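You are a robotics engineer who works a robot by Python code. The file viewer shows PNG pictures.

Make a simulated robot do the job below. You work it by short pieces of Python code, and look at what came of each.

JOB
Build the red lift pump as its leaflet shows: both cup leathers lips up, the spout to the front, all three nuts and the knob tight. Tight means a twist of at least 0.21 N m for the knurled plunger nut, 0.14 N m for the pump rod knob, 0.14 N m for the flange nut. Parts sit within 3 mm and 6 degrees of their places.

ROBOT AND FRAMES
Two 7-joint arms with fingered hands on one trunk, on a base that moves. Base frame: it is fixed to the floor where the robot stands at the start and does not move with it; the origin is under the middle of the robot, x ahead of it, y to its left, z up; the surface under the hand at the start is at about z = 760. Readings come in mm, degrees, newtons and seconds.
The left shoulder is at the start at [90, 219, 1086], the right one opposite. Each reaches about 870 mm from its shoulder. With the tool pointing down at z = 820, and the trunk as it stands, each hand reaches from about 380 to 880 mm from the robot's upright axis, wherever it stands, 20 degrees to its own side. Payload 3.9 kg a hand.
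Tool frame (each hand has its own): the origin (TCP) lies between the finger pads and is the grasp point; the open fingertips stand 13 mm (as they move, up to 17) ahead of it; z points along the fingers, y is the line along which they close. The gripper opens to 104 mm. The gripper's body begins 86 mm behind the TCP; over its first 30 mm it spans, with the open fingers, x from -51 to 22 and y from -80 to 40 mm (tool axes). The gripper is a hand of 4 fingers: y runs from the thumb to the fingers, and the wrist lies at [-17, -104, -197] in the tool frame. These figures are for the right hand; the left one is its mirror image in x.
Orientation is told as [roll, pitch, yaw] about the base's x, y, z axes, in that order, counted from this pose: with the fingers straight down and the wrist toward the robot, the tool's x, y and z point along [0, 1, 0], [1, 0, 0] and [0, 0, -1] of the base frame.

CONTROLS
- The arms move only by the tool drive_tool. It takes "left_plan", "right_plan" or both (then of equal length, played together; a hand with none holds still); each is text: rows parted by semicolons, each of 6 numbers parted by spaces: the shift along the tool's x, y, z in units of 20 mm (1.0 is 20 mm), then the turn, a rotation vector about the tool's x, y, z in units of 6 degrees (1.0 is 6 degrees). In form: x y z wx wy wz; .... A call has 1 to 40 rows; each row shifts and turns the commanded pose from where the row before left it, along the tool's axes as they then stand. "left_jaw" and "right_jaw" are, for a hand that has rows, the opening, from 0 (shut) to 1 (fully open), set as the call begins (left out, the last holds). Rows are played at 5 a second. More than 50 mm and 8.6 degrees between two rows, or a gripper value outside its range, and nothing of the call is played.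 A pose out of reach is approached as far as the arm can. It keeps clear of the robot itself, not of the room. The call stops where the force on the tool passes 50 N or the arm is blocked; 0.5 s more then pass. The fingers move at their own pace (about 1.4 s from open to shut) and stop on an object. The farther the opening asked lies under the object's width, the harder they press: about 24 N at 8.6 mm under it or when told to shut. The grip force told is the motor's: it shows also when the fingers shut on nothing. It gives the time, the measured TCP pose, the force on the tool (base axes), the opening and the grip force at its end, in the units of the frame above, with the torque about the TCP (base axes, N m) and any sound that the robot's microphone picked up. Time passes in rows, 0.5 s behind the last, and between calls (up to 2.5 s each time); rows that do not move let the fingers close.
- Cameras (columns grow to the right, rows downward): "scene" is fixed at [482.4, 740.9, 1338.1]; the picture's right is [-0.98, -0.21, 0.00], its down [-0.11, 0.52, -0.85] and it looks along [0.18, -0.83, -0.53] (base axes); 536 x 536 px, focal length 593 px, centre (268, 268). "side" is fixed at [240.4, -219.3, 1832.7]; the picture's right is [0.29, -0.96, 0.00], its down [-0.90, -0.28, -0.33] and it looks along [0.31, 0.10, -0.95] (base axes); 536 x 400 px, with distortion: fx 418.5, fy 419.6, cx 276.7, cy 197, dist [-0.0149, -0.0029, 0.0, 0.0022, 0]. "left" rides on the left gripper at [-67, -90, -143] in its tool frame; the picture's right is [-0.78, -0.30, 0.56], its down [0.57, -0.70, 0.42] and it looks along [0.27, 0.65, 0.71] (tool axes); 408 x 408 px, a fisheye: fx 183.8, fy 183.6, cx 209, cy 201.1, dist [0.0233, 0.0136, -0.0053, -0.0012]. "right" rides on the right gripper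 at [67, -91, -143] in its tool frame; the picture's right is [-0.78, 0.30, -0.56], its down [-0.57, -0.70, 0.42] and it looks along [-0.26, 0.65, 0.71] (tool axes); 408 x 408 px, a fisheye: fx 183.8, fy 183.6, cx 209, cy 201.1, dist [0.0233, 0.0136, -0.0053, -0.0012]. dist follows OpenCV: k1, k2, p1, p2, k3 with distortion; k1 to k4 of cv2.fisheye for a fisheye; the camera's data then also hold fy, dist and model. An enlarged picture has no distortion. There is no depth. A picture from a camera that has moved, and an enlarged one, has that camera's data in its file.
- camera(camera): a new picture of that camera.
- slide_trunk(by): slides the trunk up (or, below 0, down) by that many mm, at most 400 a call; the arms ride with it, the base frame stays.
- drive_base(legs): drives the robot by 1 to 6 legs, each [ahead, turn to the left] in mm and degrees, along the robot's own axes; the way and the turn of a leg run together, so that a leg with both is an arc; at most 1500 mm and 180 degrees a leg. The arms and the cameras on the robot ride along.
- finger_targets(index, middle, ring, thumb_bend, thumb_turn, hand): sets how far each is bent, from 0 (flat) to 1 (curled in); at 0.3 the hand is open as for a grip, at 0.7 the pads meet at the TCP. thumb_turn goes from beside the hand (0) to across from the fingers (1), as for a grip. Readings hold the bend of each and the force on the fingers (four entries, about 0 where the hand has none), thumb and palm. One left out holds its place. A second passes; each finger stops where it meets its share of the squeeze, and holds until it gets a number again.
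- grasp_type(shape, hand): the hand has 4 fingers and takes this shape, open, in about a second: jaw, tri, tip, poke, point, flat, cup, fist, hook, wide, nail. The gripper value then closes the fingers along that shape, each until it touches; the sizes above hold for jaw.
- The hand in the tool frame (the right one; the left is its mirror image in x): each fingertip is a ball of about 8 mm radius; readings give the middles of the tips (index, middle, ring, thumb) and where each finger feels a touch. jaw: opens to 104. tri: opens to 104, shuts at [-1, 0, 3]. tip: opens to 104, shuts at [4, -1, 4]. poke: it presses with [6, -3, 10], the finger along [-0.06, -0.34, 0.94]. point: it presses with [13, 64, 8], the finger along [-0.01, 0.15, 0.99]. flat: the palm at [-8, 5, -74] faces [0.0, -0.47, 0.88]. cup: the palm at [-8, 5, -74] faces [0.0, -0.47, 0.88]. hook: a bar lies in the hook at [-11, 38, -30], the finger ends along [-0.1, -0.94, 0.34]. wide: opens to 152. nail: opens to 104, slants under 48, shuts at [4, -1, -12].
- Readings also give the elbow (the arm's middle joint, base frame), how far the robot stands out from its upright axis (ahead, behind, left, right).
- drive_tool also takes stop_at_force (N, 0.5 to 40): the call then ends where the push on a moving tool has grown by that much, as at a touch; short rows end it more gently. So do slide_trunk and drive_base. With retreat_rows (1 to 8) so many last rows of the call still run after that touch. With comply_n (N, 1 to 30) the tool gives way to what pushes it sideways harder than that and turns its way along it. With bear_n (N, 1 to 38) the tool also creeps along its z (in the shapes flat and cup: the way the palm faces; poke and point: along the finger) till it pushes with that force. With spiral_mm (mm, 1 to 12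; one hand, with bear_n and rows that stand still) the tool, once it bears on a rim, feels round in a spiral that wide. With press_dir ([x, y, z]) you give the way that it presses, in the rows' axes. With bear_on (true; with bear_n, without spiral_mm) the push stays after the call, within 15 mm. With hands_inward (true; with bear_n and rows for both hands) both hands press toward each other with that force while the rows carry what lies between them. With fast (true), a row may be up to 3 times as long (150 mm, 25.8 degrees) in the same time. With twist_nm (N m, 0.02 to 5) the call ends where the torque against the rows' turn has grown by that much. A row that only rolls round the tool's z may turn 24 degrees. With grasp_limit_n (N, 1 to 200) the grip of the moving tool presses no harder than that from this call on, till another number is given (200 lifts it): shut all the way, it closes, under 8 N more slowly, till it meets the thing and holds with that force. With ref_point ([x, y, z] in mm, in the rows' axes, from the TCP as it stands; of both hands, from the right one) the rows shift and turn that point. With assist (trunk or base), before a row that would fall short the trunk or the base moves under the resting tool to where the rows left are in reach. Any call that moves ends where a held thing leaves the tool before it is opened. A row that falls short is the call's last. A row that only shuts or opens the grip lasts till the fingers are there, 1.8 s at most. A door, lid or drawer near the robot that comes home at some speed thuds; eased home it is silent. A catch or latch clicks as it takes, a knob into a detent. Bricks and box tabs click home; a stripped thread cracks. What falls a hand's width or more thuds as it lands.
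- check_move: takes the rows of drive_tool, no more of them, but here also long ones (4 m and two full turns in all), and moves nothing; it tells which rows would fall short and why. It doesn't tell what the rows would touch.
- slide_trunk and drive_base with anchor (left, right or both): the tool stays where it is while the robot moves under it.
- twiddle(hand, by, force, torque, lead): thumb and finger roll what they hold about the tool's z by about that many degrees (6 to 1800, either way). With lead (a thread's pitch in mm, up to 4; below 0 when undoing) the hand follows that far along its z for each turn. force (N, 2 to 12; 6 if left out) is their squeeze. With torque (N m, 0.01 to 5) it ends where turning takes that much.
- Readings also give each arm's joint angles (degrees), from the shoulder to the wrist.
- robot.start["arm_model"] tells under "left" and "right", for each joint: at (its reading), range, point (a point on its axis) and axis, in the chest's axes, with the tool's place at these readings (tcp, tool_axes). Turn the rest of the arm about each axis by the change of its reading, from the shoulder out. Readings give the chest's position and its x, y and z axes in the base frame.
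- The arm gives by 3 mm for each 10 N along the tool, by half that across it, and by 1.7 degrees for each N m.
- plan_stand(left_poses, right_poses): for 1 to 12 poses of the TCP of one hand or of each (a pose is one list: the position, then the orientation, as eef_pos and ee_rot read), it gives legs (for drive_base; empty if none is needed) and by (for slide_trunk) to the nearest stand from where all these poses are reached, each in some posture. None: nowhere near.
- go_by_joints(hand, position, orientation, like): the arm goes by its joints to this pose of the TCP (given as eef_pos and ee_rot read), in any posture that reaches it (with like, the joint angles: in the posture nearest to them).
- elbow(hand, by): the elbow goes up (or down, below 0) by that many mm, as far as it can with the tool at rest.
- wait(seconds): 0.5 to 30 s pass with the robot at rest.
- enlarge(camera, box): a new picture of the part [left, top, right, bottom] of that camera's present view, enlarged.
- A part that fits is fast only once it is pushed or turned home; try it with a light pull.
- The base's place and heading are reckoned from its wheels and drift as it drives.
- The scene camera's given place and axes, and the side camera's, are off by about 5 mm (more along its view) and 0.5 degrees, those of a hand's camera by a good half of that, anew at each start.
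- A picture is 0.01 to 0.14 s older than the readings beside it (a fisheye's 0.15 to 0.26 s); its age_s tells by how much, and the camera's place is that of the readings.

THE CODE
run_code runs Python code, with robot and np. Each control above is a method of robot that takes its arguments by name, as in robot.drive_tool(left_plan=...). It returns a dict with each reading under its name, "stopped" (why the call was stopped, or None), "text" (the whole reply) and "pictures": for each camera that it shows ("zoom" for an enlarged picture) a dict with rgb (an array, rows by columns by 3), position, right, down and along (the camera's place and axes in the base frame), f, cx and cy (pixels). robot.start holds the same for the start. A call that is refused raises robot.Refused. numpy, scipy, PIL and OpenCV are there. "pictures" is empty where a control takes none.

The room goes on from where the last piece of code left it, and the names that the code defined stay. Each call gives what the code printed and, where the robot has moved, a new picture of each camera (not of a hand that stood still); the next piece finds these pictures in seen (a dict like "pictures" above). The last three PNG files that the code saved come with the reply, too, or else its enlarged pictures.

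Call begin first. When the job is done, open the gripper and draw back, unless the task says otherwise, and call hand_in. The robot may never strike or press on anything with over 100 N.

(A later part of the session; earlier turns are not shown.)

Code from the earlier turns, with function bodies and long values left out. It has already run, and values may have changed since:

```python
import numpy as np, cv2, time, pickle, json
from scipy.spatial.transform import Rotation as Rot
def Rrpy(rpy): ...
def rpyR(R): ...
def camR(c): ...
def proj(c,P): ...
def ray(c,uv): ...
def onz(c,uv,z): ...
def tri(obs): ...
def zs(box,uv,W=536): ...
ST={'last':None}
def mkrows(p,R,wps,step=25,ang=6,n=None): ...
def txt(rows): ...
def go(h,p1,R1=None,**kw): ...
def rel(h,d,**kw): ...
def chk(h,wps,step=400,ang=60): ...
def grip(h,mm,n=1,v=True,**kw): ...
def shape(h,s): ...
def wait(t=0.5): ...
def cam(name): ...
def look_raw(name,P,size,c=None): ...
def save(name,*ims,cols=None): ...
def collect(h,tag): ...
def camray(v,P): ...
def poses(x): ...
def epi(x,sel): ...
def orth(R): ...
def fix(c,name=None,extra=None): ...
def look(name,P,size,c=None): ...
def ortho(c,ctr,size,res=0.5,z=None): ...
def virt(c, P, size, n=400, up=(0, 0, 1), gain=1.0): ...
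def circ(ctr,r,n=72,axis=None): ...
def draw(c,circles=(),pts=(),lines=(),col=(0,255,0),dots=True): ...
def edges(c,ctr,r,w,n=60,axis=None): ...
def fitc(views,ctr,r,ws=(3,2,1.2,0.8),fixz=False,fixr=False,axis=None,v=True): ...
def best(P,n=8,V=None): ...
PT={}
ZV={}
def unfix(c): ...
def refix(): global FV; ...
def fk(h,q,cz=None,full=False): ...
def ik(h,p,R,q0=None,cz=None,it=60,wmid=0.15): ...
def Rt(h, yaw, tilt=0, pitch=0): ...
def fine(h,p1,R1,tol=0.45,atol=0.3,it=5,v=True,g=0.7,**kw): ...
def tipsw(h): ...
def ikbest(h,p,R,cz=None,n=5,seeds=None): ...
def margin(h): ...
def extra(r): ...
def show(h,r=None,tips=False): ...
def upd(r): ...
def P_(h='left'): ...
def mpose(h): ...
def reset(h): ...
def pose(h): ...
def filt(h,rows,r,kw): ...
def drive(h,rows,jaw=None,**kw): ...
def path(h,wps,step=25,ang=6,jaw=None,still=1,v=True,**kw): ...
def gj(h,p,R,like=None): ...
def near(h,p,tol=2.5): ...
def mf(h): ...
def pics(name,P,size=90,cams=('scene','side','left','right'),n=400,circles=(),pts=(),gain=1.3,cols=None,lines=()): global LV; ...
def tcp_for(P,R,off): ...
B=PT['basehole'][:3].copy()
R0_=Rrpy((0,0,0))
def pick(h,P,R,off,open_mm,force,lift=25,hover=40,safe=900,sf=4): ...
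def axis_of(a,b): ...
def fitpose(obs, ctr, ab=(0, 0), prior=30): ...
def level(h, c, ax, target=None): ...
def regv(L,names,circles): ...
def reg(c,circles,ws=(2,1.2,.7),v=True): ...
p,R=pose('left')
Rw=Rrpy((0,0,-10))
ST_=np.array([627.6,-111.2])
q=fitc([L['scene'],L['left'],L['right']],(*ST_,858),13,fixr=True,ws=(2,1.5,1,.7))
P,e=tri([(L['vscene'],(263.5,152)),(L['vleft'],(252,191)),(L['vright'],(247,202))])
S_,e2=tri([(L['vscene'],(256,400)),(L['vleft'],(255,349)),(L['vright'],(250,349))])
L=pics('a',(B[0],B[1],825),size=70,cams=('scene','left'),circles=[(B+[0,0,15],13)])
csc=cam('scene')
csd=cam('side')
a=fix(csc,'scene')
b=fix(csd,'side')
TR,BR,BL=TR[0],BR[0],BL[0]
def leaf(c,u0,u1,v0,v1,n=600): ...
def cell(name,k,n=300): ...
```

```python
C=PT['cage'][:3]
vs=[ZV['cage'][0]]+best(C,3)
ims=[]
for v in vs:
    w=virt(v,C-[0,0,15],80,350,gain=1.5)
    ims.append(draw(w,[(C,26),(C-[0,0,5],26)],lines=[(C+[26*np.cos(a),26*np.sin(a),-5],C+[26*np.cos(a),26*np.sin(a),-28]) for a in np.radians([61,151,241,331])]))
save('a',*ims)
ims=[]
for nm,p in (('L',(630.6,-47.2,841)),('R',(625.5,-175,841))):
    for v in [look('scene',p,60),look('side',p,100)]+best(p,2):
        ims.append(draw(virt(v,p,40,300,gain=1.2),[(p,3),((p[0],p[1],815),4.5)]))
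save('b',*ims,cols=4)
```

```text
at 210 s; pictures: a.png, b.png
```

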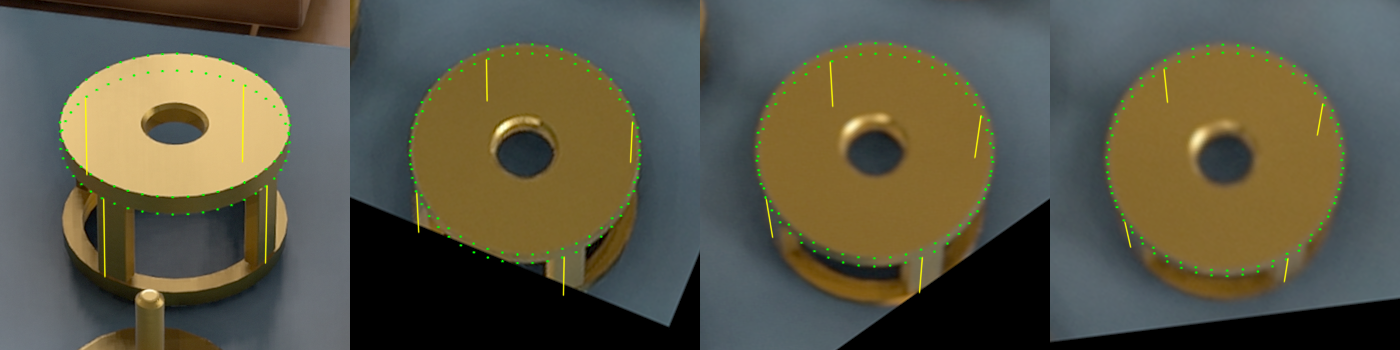

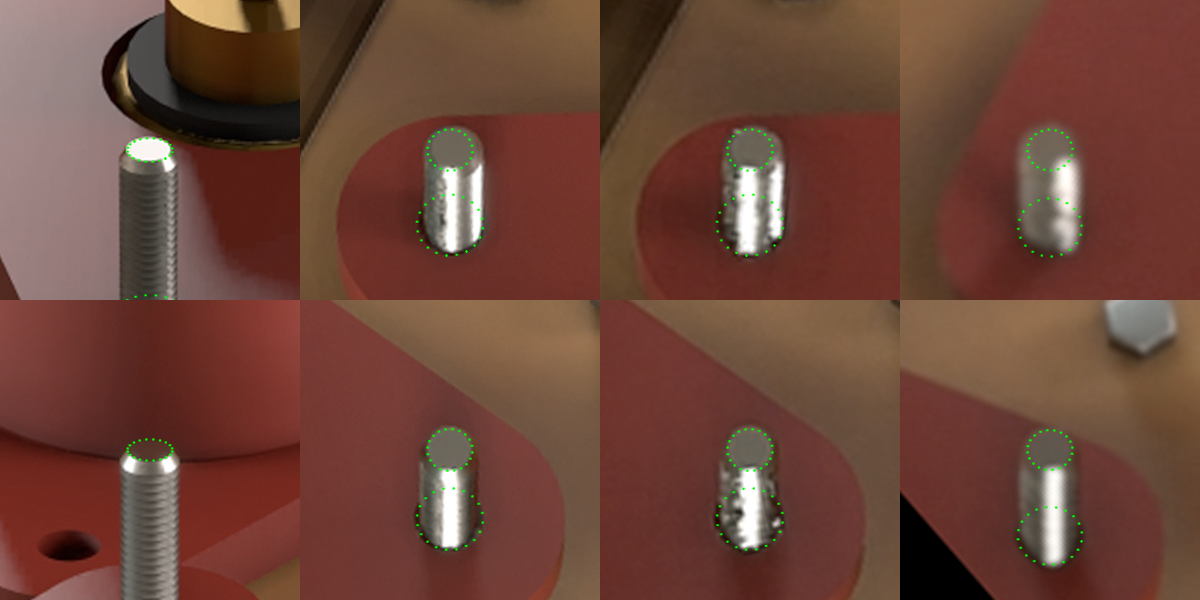

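```python
SL=np.array([630.8,-47.3,841]); SR=np.array([625.6,-175.0,841]); B=np.array([628.22,-111.12,815.07]); BY=-2.33
Rw=Rrpy((0,0,-26))
pick('left',(585.64,80.04,803.3),Rw,(1.3,0.5,2.2),64,10,lift=15)
L=pics('b',(585.6,80,805),size=90,cams=('scene','left'),gain=1.6)
p,R=pose('left')
Rw=Rrpy((0,0,-47.3))
print(chk('left',[(tcp_for((*B[:2],848),Rw,(1.3,1,0)),Rw)]).split('\n')[0])
```

```text
l t=215.7 p=[584.7, 78.8, 806.0] rpy=[0.1, 0.2, -25.9] F=[-0.9, 0.1, 0.6] T=[0.01, 0.02, 0.03] w=65.2 g=0.0 ff=[0.0, 0.1, 0.0, 0.0, 0.0, 0.0] j4:46
l t=217.6 p=[584.7, 78.7, 806.0] rpy=[0.1, 0.2, -25.9] F=[0.4, 0.3, 0.0] T=[-0.04, -0.01, -0.02] w=43.2 g=10.1 ff=[4.9, 5.3, 0.0, 0.1, 9.4, 0.0] j4:46
   tips=[[-9.2, 28.5, 3.9], [10.6, 28.9, 3.6], [30.0, -6.7, -59.1], [0.1, -32.2, 3.4]] bend=[0.54, 0.54, 0.98, 0.52, 1.0]
l t=218.6 p=[585.0, 80.4, 820.5] rpy=[0.0, 0.2, -25.9] F=[-0.5, 0.4, -1.8] T=[0.01, 0.01, -0.01] w=43.2 g=9.8 ff=[4.9, 5.3, 0.1, 0.0, 9.7, 0.0] j4:44
l t=218.6 p=[585.0, 80.4, 820.5] rpy=[0.0, 0.2, -25.9] F=[-0.5, 0.4, -1.8] T=[0.01, 0.01, -0.01] w=43.2 g=9.8 ff=[4.9, 5.3, 0.1, 0.0, 9.7, 0.0] j4:44
   tips=[[-8.6, 28.2, 4.0], [11.4, 27.2, 3.9], [29.8, -4.6, -63.6], [0.1, -32.2, 3.4]] bend=[0.54, 0.54, 1.0, 0.53, 1.0]
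every row is in reach
at 219 s; pictures: scene, left, side, b.png
```

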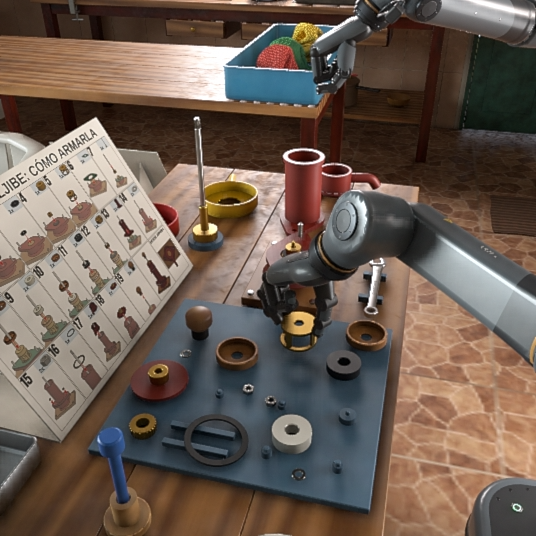

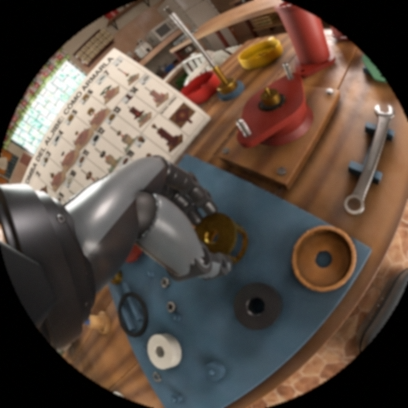

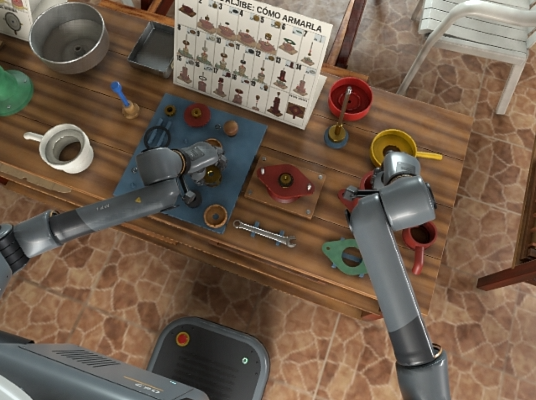

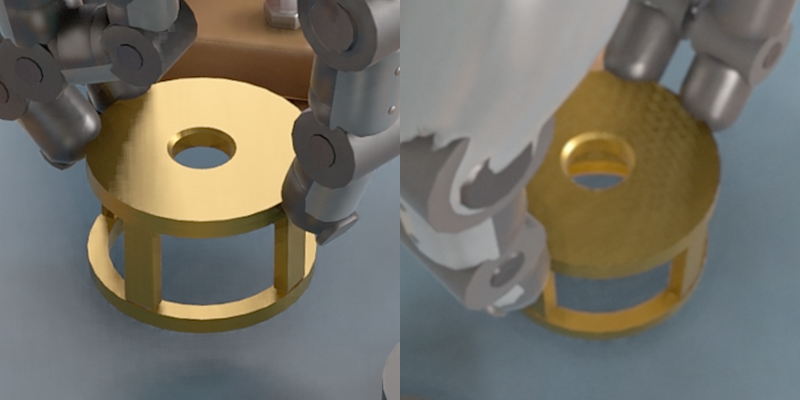

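```python
p,R=pose('left')
off=(1.3,0.5,-0.5)
path('left',[((p[0],p[1],905),R),(tcp_for((*B[:2],900),Rw,off),Rw),(tcp_for((*B[:2],880),Rw,off),Rw)],step=20)
rel('left',(0,0,-27),step=5,stop_at_force=3)
L=pics('a',(B[0],B[1],835),size=85,n=500,cams=('scene','left','right','side'),gain=1.6)
q=fitc([L['scene'],L['left'],L['right']],(*B[:2],853),26.05,fixr=True,ws=(2,1.5,1,.7))
save('a',*[draw(L['v'+c],[(q[:3],26.05),(q[:3]-[0,0,32.7],26.05),(B,20.57)],pts=[q[:3],SL,SR]) for c in('scene','left','right','side')],cols=2)
```

```text
l t=222.3 p=[627.0, -111.8, 879.0] rpy=[0.3, 0.0, -47.6] F=[-0.4, 0.0, -1.1] T=[0.02, 0.01, -0.02] w=43.4 g=9.7 ff=[5.0, 5.4, 0.0, 0.0, 9.2, 0.1] j2:38
l t=223.9 p=[625.3, -112.8, 853.1] rpy=[0.3, 0.0, -47.6] F=[-0.3, -0.1, -0.6] T=[0.01, -0.03, 0.03] w=43.4 g=9.9 ff=[5.0, 5.4, 0.0, 0.1, 9.1, 0.1] j2:37
fit [ 627.72 -110.14  852.94   26.05] n 107 med 0.19
at 224 s; pictures: scene, left, side, a.png
```

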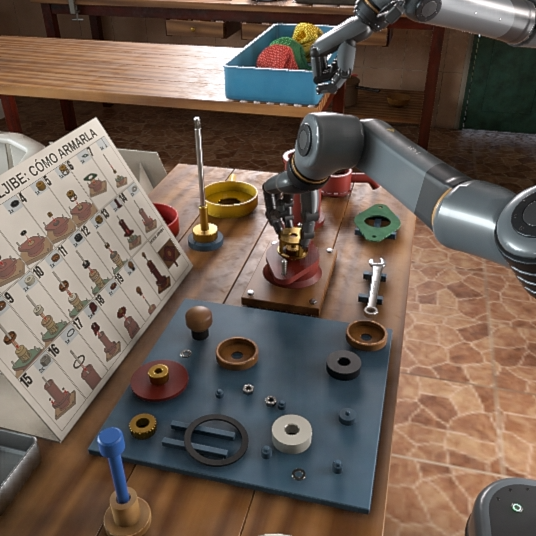

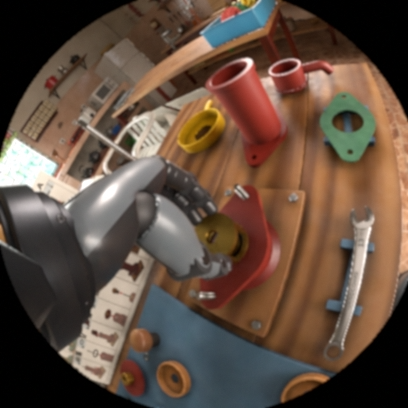

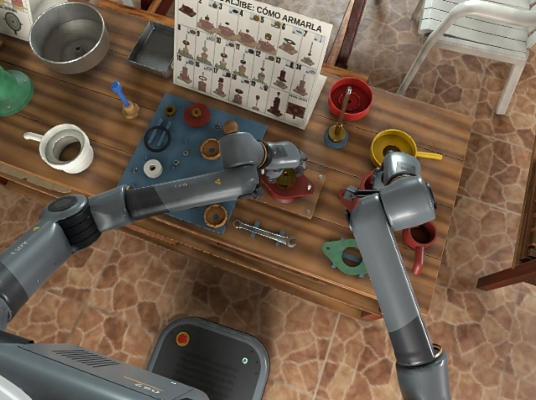

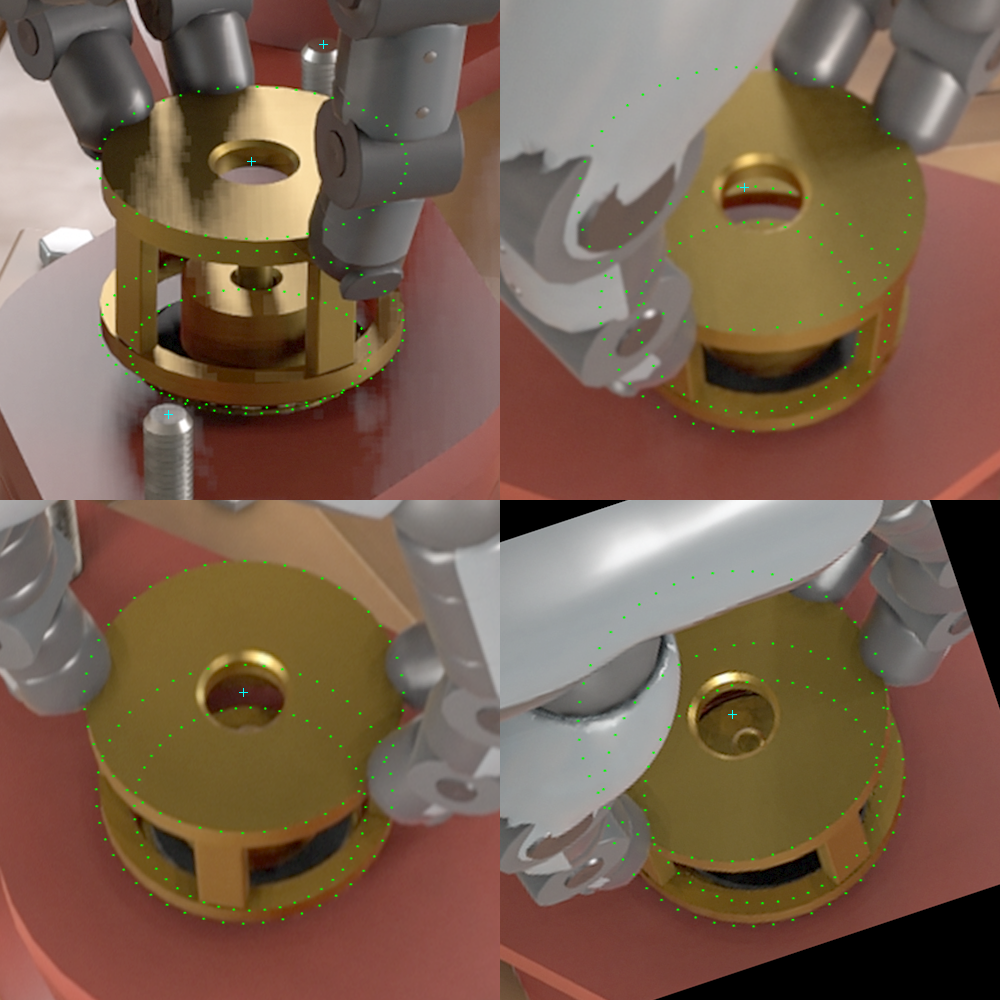

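```python
P,e=tri([(L['vscene'],(254,162)),(L['vside'],(234,216))]); print(P,e)
q=fitc([L['scene'],L['side']],P,26.05,fixr=True,ws=(1,.7))
q2=fitc([L['scene'],L['side']],P-[0,0,32],26.05,fixr=True,fixz=True,ws=(1,.7))
c=(P[:2]+q[:2])/2
rel('left',np.r_[B[:2]-c,0],step=3)
r=rel('left',(0,0,-9),step=1,stop_at_force=2.5)
L=pics('a',(B[0],B[1],835),size=85,n=500,cams=('scene','side'),gain=1.6)
q=fitc([L['scene'],L['side']],(*B[:2],847.5),26.05,fixr=True,ws=(1.5,1,.7))
save('a',*[draw(L['v'+c],[((*B[:2],q[2]),26.05),(B,26.05)],pts=[(*B[:2],q[2])]) for c in('scene','side')],cols=2)
```

```text
[ 627.49 -110.35  852.71] [0.09, 0.09]
fit [ 627.44 -110.11  853.09   26.05] n 74 med 0.15
fit [ 627.96 -110.25  820.71   26.05] n 75 med 0.24
l t=224.5 p=[627.1, -113.5, 854.0] rpy=[0.3, 0.0, -47.6] F=[-0.2, 0.5, -1.7] T=[0.02, -0.04, 0.01] w=43.4 g=9.7 ff=[5.0, 5.4, 0.0, 0.1, 9.2, 0.0] j2:36
  >> stopped in row 9 (left hand): the force on the tool changed by as much as was asked; the commanded pose now lies on the row's line, as far along as the tool got
l t=226.8 p=[627.5, -113.3, 848.4] rpy=[0.3, 0.0, -47.6] F=[-0.6, 0.3, -0.1] T=[0.01, 0.01, 0.03] w=43.8 g=10.2 ff=[4.8, 6.4, 0.1, 0.0, 10.4, 0.0] j2:36 STOP=stopped in row 9 (left hand): the force on the tool changed by as much as was asked; the commanded pose now lies on the row's line, as far along as the tool got
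fit [ 628.13 -110.85  848.27   26.05] n 77 med 0.22
at 227 s; pictures: scene, left, side, a.png
```

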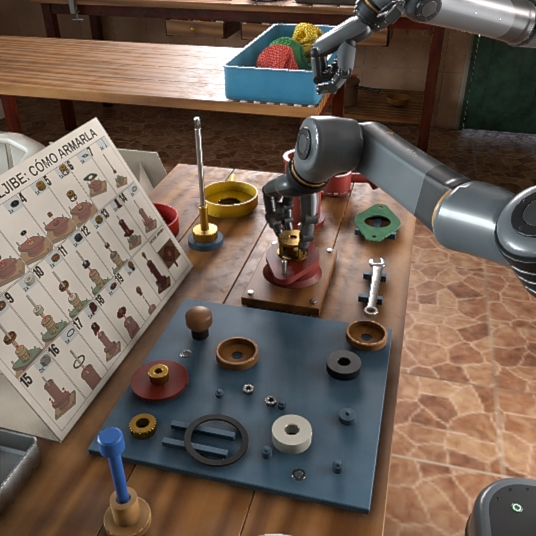

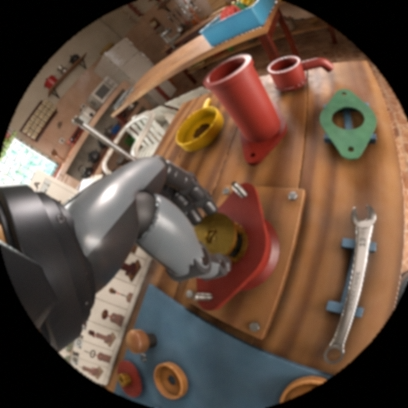

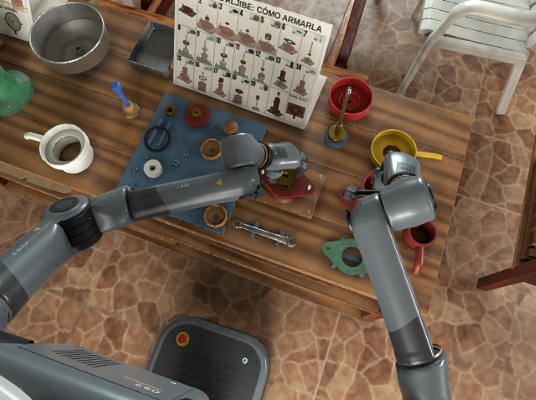

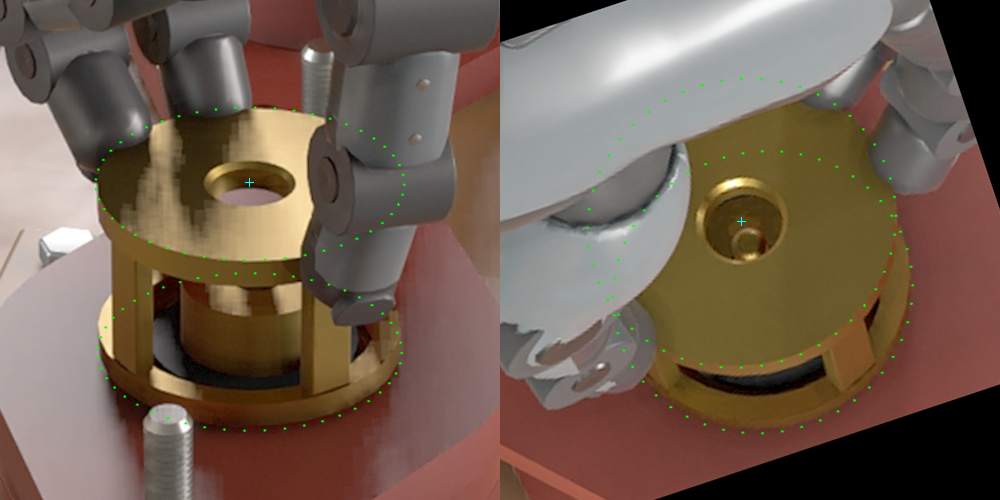

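```python
grip('left',64,n=3,v=False)
rel('left',(0,0,60),step=12)
go('left',(560,120,1000),Rrpy((0,0,-20)))
go('right',(560,-560,1080),Rrpy((0,0,0)))
L=pics('a',(B[0],B[1],835),size=85,n=400,cams=('scene','side'),gain=1.6)
CG=fitc([L['scene'],L['side']],(*B[:2],848),26.05,fixr=True,ws=(1.5,1,.7))
gk=PT['gask'][:3]; csc=cam('scene'); csd=cam('side')
gs=[look('scene',gk,220,csc),look('side',gk,260,csd)]
q=fitc(gs+best(gk,5),gk,26.4,ws=(1.5,1,.7)); PT['gask']=q
cy=PT['cyl'][:3]
cs=[look('scene',(*cy[:2],780),220,csc),look('side',(*cy[:2],780),260,csd)]
save('a',*[ortho(v,q[:3],180,0.4)[0] for v in gs],*[ortho(v,(*cy[:2],774),180,0.4)[0] for v in cs],cols=2)
```

```text
l t=229.9 p=[627.4, -112.0, 907.2] rpy=[0.3, -0.1, -47.5] F=[0.7, -0.4, 0.2] T=[0.02, -0.04, -0.02] w=63.5 g=0.0 ff=[0.0, 0.0, 0.0, 0.0, 0.0, 0.0] j2:39
l t=232.8 p=[560.4, 120.4, 999.1] rpy=[-0.2, 0.0, -20.2] F=[-0.2, -0.7, 0.0] T=[0.0, 0.01, 0.0] w=63.5 g=0.0 ff=[0.1, 0.1, 0.0, 0.1, 0.0, 0.0] j4:21
r t=235.3 p=[560.2, -559.8, 1080.5] rpy=[0.0, -0.1, 0.1] F=[0.5, -0.1, 1.0] T=[0.04, -0.02, -0.02] w=0.1 g=0.0 ff=[0.0, 0.1, 0.0, 0.0, 0.1, 0.1] j6:43
fit [ 628.19 -110.64  847.9    26.05] n 116 med 0.13
fit [ 494.04 -329.94  777.92   26.41] n 402 med 0.15
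at 235 s; pictures: scene, right, left, side, a.png
```

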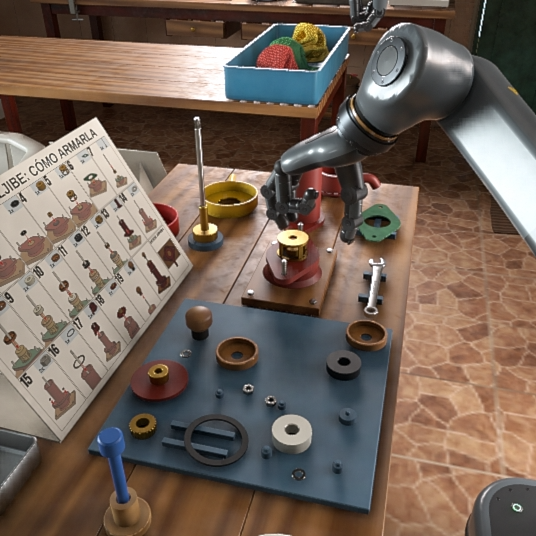

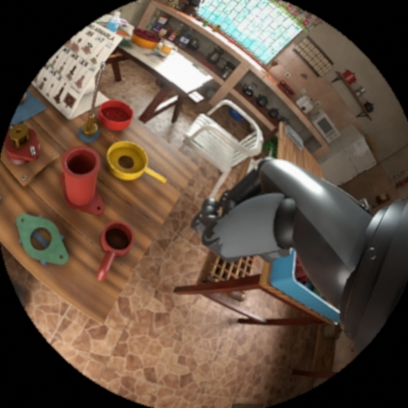

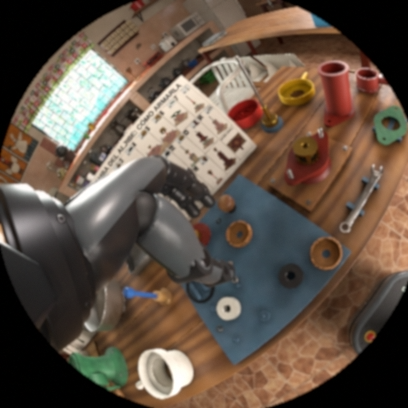

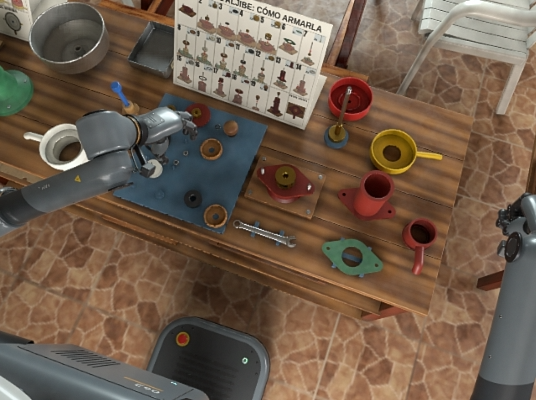

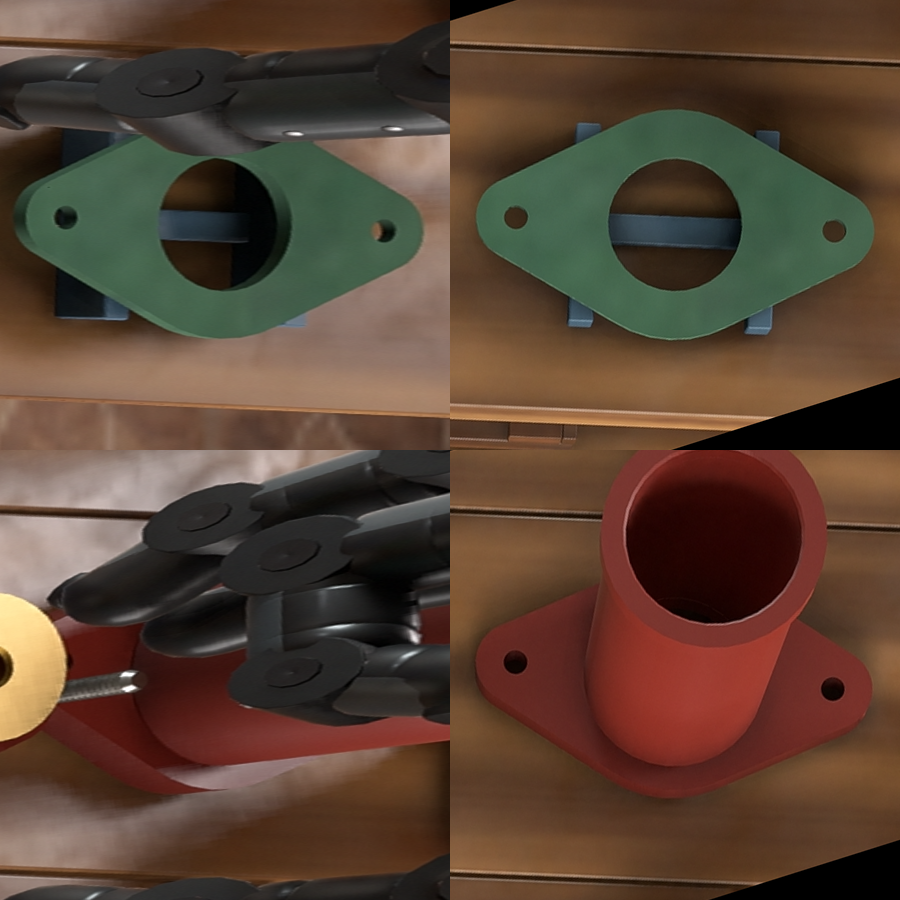

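```python
go('left',(520,260,1050),Rrpy((0,0,-20)),v=False)
shape('right','tri'); grip('right',100)
GK=np.array([494.0,-329.9,778.1]); GY=-2.5
Rg=Rrpy((0,0,GY))@Rot.from_euler('x',-1.2,degrees=True).as_matrix()
tp=tcp_for(GK-[0,0,1.5],Rg,(-0.5,0,2.2)); print(tp, Rg@np.array([0,55,4.5]),Rg@np.array([0,-55,2.2]))
path('right',[((tp[0],tp[1],1000),Rg),(tp+[0,0,40],Rg)],step=25); near('right',tp+[0,0,40])
go('right',tp+[0,0,3],Rg,step=10,stop_at_force=3); show('right',tips=True)
def balls(h,v,idx=(0,1,3),r=7.5,d=(0,0,0)):
    return [(t,r,t-v['position']) for t in tipsw(h)[list(idx)]+d]
L=pics('a',GK,size=150,n=600,cams=('scene','right','left'),gain=1.5)
save('a',*[draw(L['v'+c],balls('right',L['v'+c])) for c in('scene','right')])
```

```text
r t=243.3 p=[558.8, -559.9, 1079.2] rpy=[-0.1, -0.1, 0.0] F=[0.4, 0.2, -1.2] T=[0.0, 0.01, -0.02] w=95.3 g=0.2 ff=[0.0, 0.0, 0.0, 0.0, 0.0, 0.0] j6:43
   tips=[[11.8, 57.6, 2.6], [-11.5, 58.0, 4.0], [-29.9, -6.7, -54.3], [-0.2, -57.7, 2.0]] bend=[0.31, 0.31, 0.95, 0.35, 0.98]
[ 493.98 -329.4   778.8 ] [55.03 -2.4  -3.35] [-54.89   2.4   -3.35]
r t=247.5 p=[492.9, -330.1, 817.5] rpy=[-0.2, -0.8, -2.3] F=[-0.4, -0.2, -0.2] T=[-0.02, 0.0, 0.02] w=95.3 g=0.0 ff=[0.0, 0.1, 0.1, 0.0, 0.0, 0.0] j4:26
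r t=249.4 p=[494.0, -330.6, 782.5] rpy=[0.0, -1.4, -2.6] F=[-0.8, -0.3, 0.0] T=[0.04, 0.0, -0.03] w=95.3 g=0.1 ff=[0.1, 0.0, 0.0, 0.0, 0.0, 0.0] j4:32
r t=249.4 p=[494.0, -330.6, 782.5] rpy=[0.0, -1.4, -2.6] F=[-0.8, -0.3, 0.0] T=[0.04, 0.0, -0.03] w=95.3 g=0.1 ff=[0.1, 0.0, 0.0, 0.0, 0.0, 0.0] j4:32
   tips=[[11.8, 57.6, 2.6], [-11.5, 58.0, 4.0], [-29.9, -6.7, -54.3], [-0.2, -57.7, 2.0]] bend=[0.31, 0.31, 0.95, 0.35, 0.98]
at 249 s; pictures: scene, right, left, side, a.png
```

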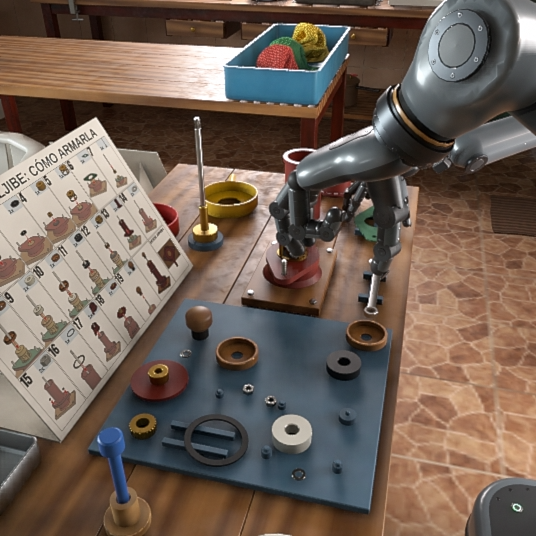

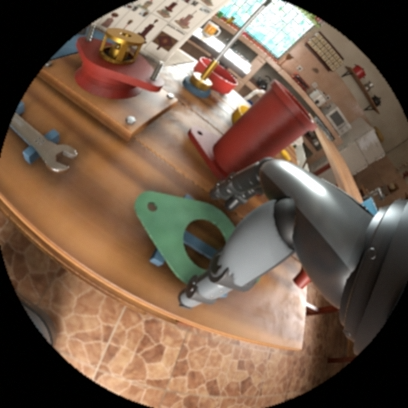

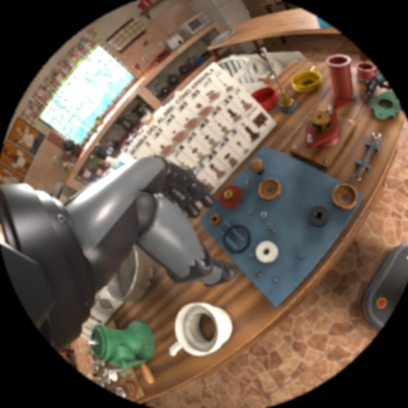

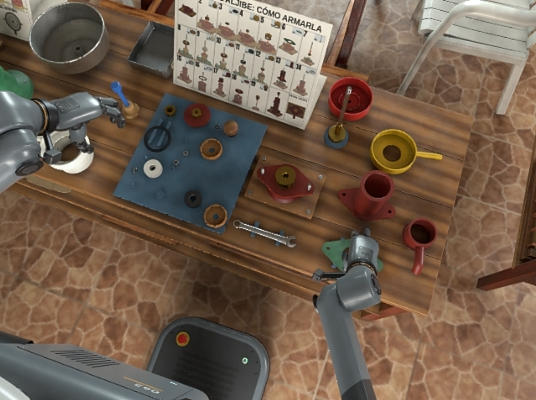

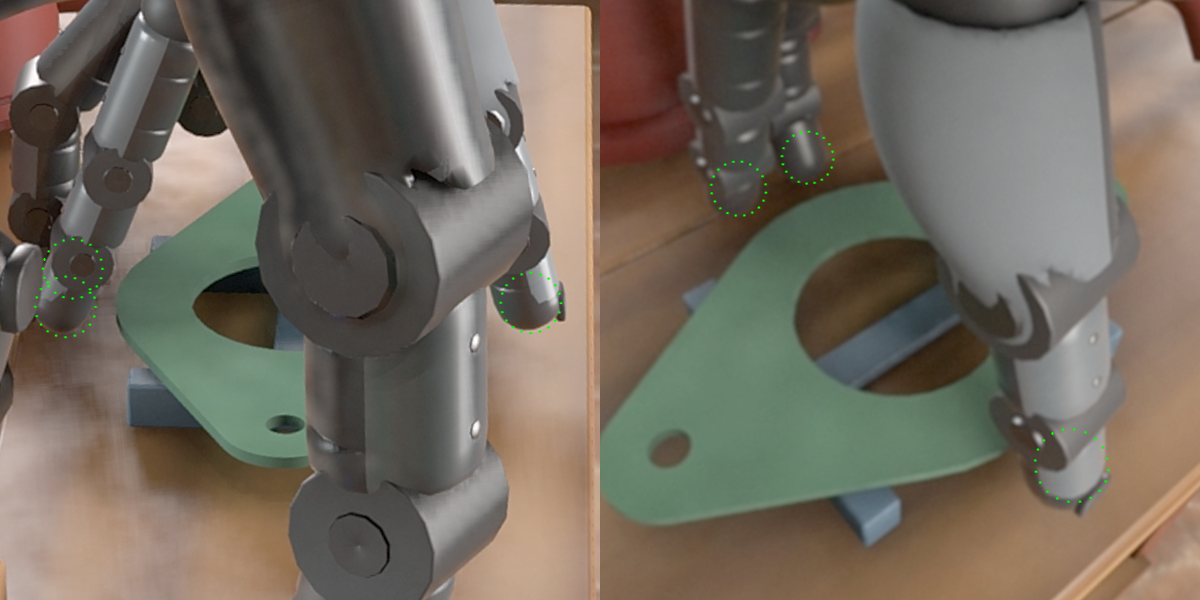

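```python
OBSL=(np.array([730,110,980.]),Rrpy((0,0,-10)))
go('left',*OBSL,v=False)
go('right',tp+[0,0,-0.5],Rg,step=2,stop_at_force=3)
grip('right',90,n=3,grasp_limit_n=6)
grip('right',83,n=3,grasp_limit_n=6)
L=pics('a',GK,size=150,n=600,cams=('scene','right'),gain=1.5)
```

```text
r t=253.0 p=[494.2, -329.1, 778.2] rpy=[0.0, -1.4, -2.6] F=[0.1, 0.0, -0.1] T=[0.02, 0.03, 0.01] w=95.3 g=0.0 ff=[0.1, 0.0, 0.0, 0.0, 0.0, 0.0] j4:32
r t=254.0 p=[494.0, -329.2, 778.3] rpy=[0.0, -1.4, -2.6] F=[0.2, 0.0, -0.1] T=[0.03, 0.02, -0.01] w=90.8 g=0.1 ff=[0.0, 0.1, 0.0, 0.0, 0.0, 0.1] j4:32
   tips=[[12.4, 51.7, 4.2], [-11.0, 53.3, 3.7], [-29.9, -6.7, -54.3], [-0.4, -53.8, 2.9]] bend=[0.35, 0.35, 0.95, 0.35, 0.98]
r t=255.5 p=[494.2, -329.1, 778.4] rpy=[0.0, -1.5, -2.6] F=[0.0, 0.5, 0.2] T=[0.04, -0.02, -0.01] w=89.0 g=5.9 ff=[2.3, 2.5, 0.1, 0.0, 4.6, 0.0] j4:32
   tips=[[11.4, 49.9, 4.5], [-11.2, 52.6, 3.9], [-29.9, -6.8, -60.5], [-0.3, -51.1, 4.0]] bend=[0.36, 0.36, 1.0, 0.36, 0.98]
at 256 s; pictures: scene, right, left, side, a.png
```

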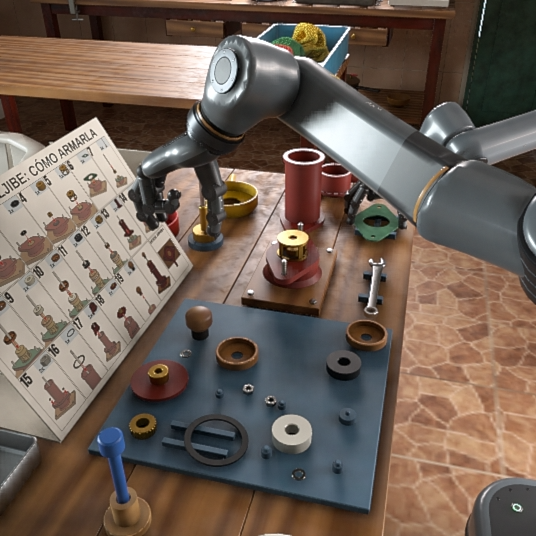

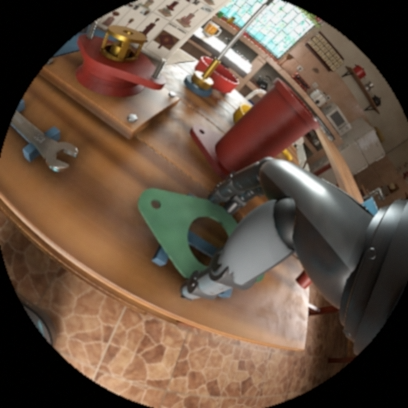

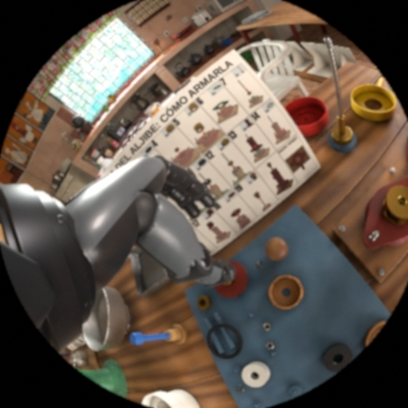

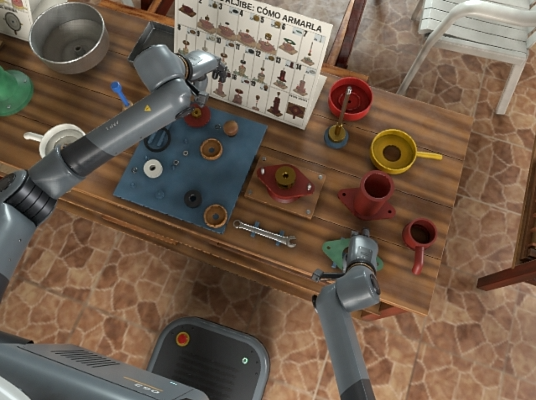

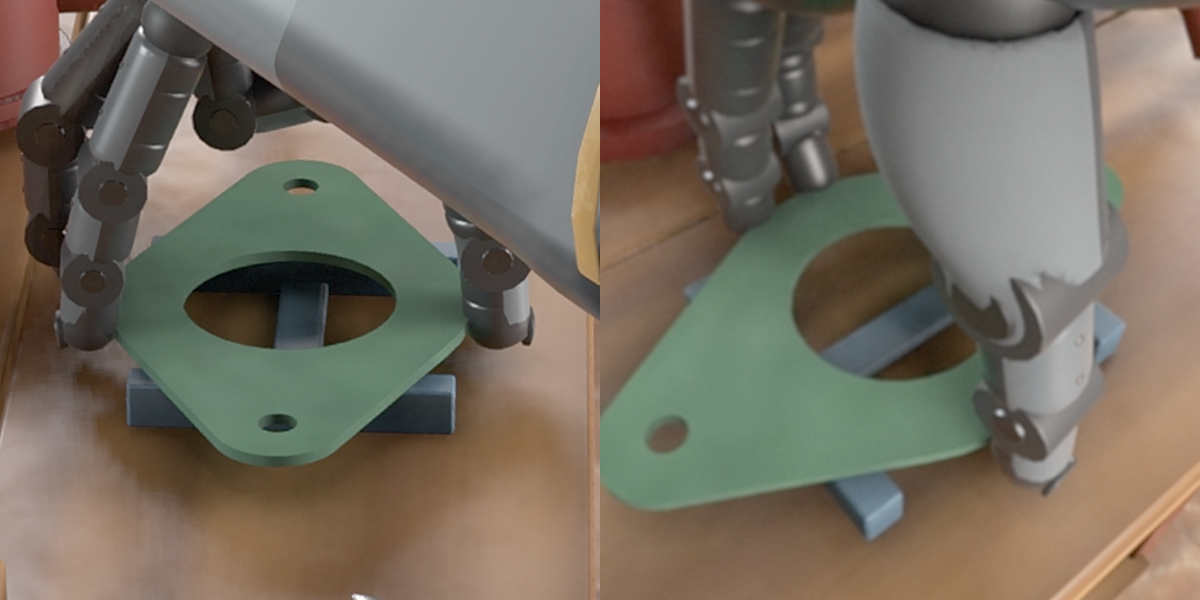

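```python
rel('right',(0,0,15),step=4); wait(1); show('right',tips=True)
assert ST['last']['right_gripper_width']>85
p,R=pose('right')
off_g=R.T@(GK+[2,0,15]-p)
path('right',[((p[0],p[1],860),R),((510,-140,880),R),(tcp_for((*B[:2],880),R,off_g),R),(tcp_for((*B[:2],860),R,off_g),R)],step=16); show('right',tips=True)
L=pics('a',(*B[:2],850),size=180,n=600,cams=('scene','side','right','left'),gain=1.3,cols=2)
```

```text
r t=256.7 p=[494.3, -329.6, 793.6] rpy=[0.0, -1.4, -2.6] F=[-0.3, -0.6, -0.7] T=[0.01, -0.02, 0.01] w=88.5 g=5.7 ff=[2.1, 2.4, 0.0, 0.0, 4.4, 0.0] j4:30
r t=257.7 p=[494.5, -329.6, 793.7] rpy=[0.0, -1.4, -2.6] F=[0.4, 0.7, -0.9] T=[-0.01, 0.0, 0.01] w=88.5 g=5.7 ff=[2.1, 2.4, 0.0, 0.0, 4.4, 0.0] j4:30
   tips=[[11.3, 50.4, 3.5], [-11.2, 52.6, 3.9], [-29.9, -6.0, -64.8], [-0.3, -51.1, 4.0]] bend=[0.37, 0.36, 1.0, 0.36, 0.98]
r t=263.4 p=[627.4, -112.3, 860.4] rpy=[0.0, -1.4, -2.6] F=[0.4, 0.2, -1.2] T=[-0.02, -0.05, 0.01] w=88.5 g=6.0 ff=[2.1, 2.3, 0.1, 0.0, 4.3, 0.1] j6:42
r t=263.4 p=[627.4, -112.3, 860.4] rpy=[0.0, -1.4, -2.6] F=[0.4, 0.2, -1.2] T=[-0.02, -0.05, 0.01] w=88.5 g=6.0 ff=[2.1, 2.3, 0.1, 0.0, 4.3, 0.1] j6:42
   tips=[[11.3, 50.4, 3.5], [-11.2, 52.6, 3.9], [-29.9, -6.0, -64.8], [-0.3, -51.1, 4.0]] bend=[0.37, 0.36, 1.0, 0.36, 0.98]
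at 263 s; pictures: scene, right, side, a.png
```

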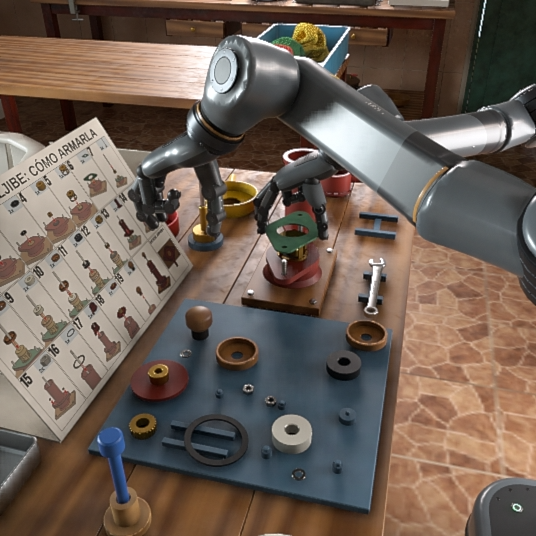

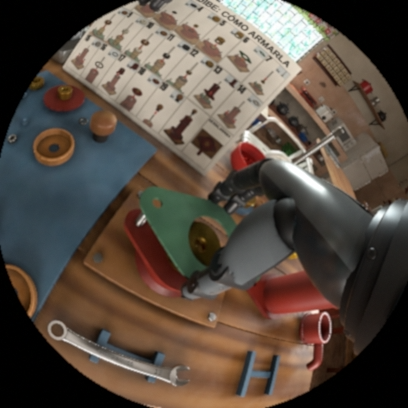

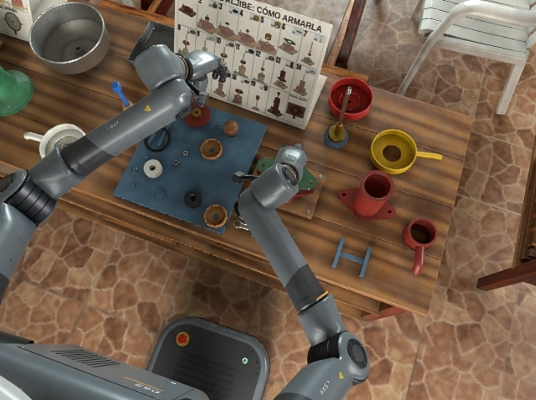

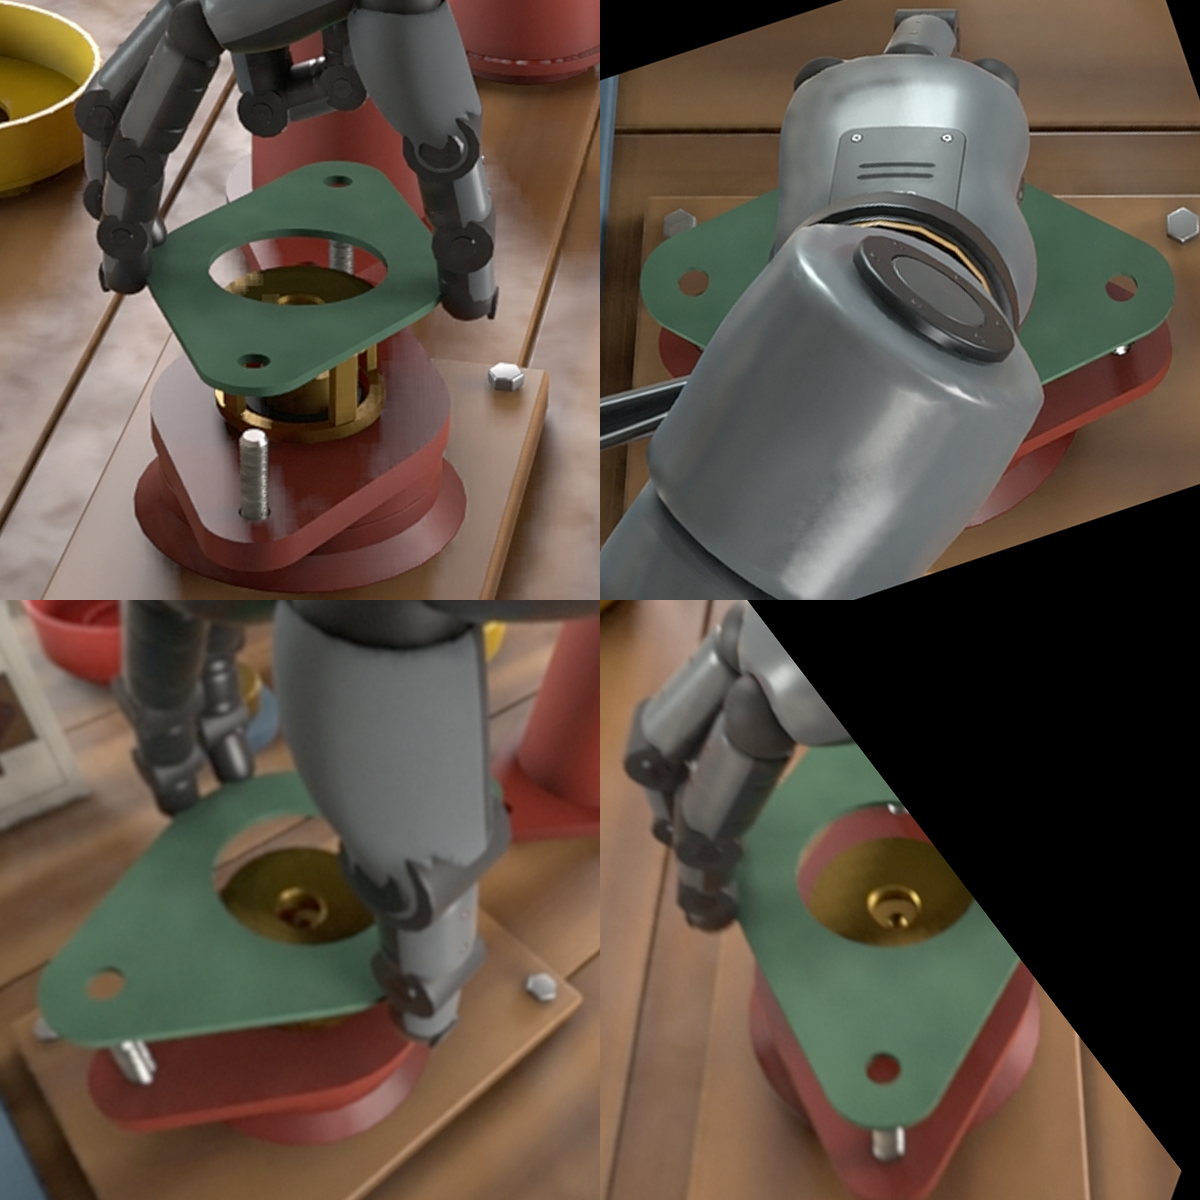

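```python
def holes(Ps,r=4.5,ws=(1.5,1,.6),cams=('scene','side'),name='b',size=30):
    cs={c:cam(c) for c in cams}; out=[]; ims=[]
    for P in Ps:
        V=[look(c,P,60,cs[c]) for c in cams]
        q=fitc(V,P,r,ws=ws,fixr=True); out.append(q[:3])
        ims+=[draw(virt(v,q[:3],size,240,gain=1.4,up=(1,0,0) if v['name']=='side' else (0,0,1)),[(q[:3],r)]) for v in V]
    save(name,*ims); return out
hl,e1=tri([(L['vscene'],(254,361)),(L['vside'],(93,283))]); hr,e2=tri([(L['vscene'],(339,181)),(L['vside'],(522,287))]); print(hl,e1,hr,e2)
hl,hr=holes([hl,hr])
def align2(h,hl,hr,tl,tr,dz=0,g=1):
    p,R=pose(h); c=(hl+hr)/2; t=(tl+tr)/2
    a=(hl-hr)/np.linalg.norm(hl-hr); b=(tl-tr)/np.linalg.norm(tl-tr); Rc=Rot.from_rotvec(np.cross(a,b)*g).as_matrix()
    print('shift',(t-c)[:2],'rot',np.degrees(np.cross(a,b)),'z',c[2])
    return np.r_[c[:2]+(t-c)[:2]*g,c[2]+dz]+Rc@(p-c),Rc@R
ctr_t=(CG[:2]+B[:2])/2; dT=np.r_[ctr_t-(SL+SR)[:2]/2,0]
p1,R1=align2('right',hl,hr,SL+dT,SR+dT,dz=853-(hl+hr)[2]/2)
go('right',p1,R1,step=3)
hl,hr=holes([np.r_[SL[:2],853],np.r_[SR[:2],853]]); align2('right',hl,hr,SL+dT,SR+dT)
L=pics('a',(*B[:2],850),size=100,n=500,cams=('scene','right'),gain=1.3,circles=[((hl+hr)/2,26.4)])
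```

```text
[631.1  -50.48 863.74] [0.15, 0.15] [ 627.01 -177.98  856.09] [0.12, 0.12]
fit [631.18 -50.69 863.61   4.5 ] n 104 med 0.15
fit [ 627.15 -177.78  855.96    4.5 ] n 108 med 0.2
shift [-0.96  3.36] rot [-3.44  0.14 -0.51] z 859.7858825131067
r t=264.3 p=[626.5, -108.0, 854.2] rpy=[-3.2, -1.2, -3.0] F=[0.0, 0.5, -0.8] T=[0.02, -0.01, 0.02] w=88.1 g=6.7 ff=[2.3, 2.4, 0.0, 0.0, 4.6, 0.0] j6:40
fit [631.39 -46.95 854.3    4.5 ] n 97 med 0.17
fit [ 625.8  -174.23  852.96    4.5 ] n 97 med 0.11
shift [-0.39 -0.29] rot [-0.6   0.02  0.18] z 853.6323354973406
at 264 s; pictures: scene, right, side, b.png, a.png
```

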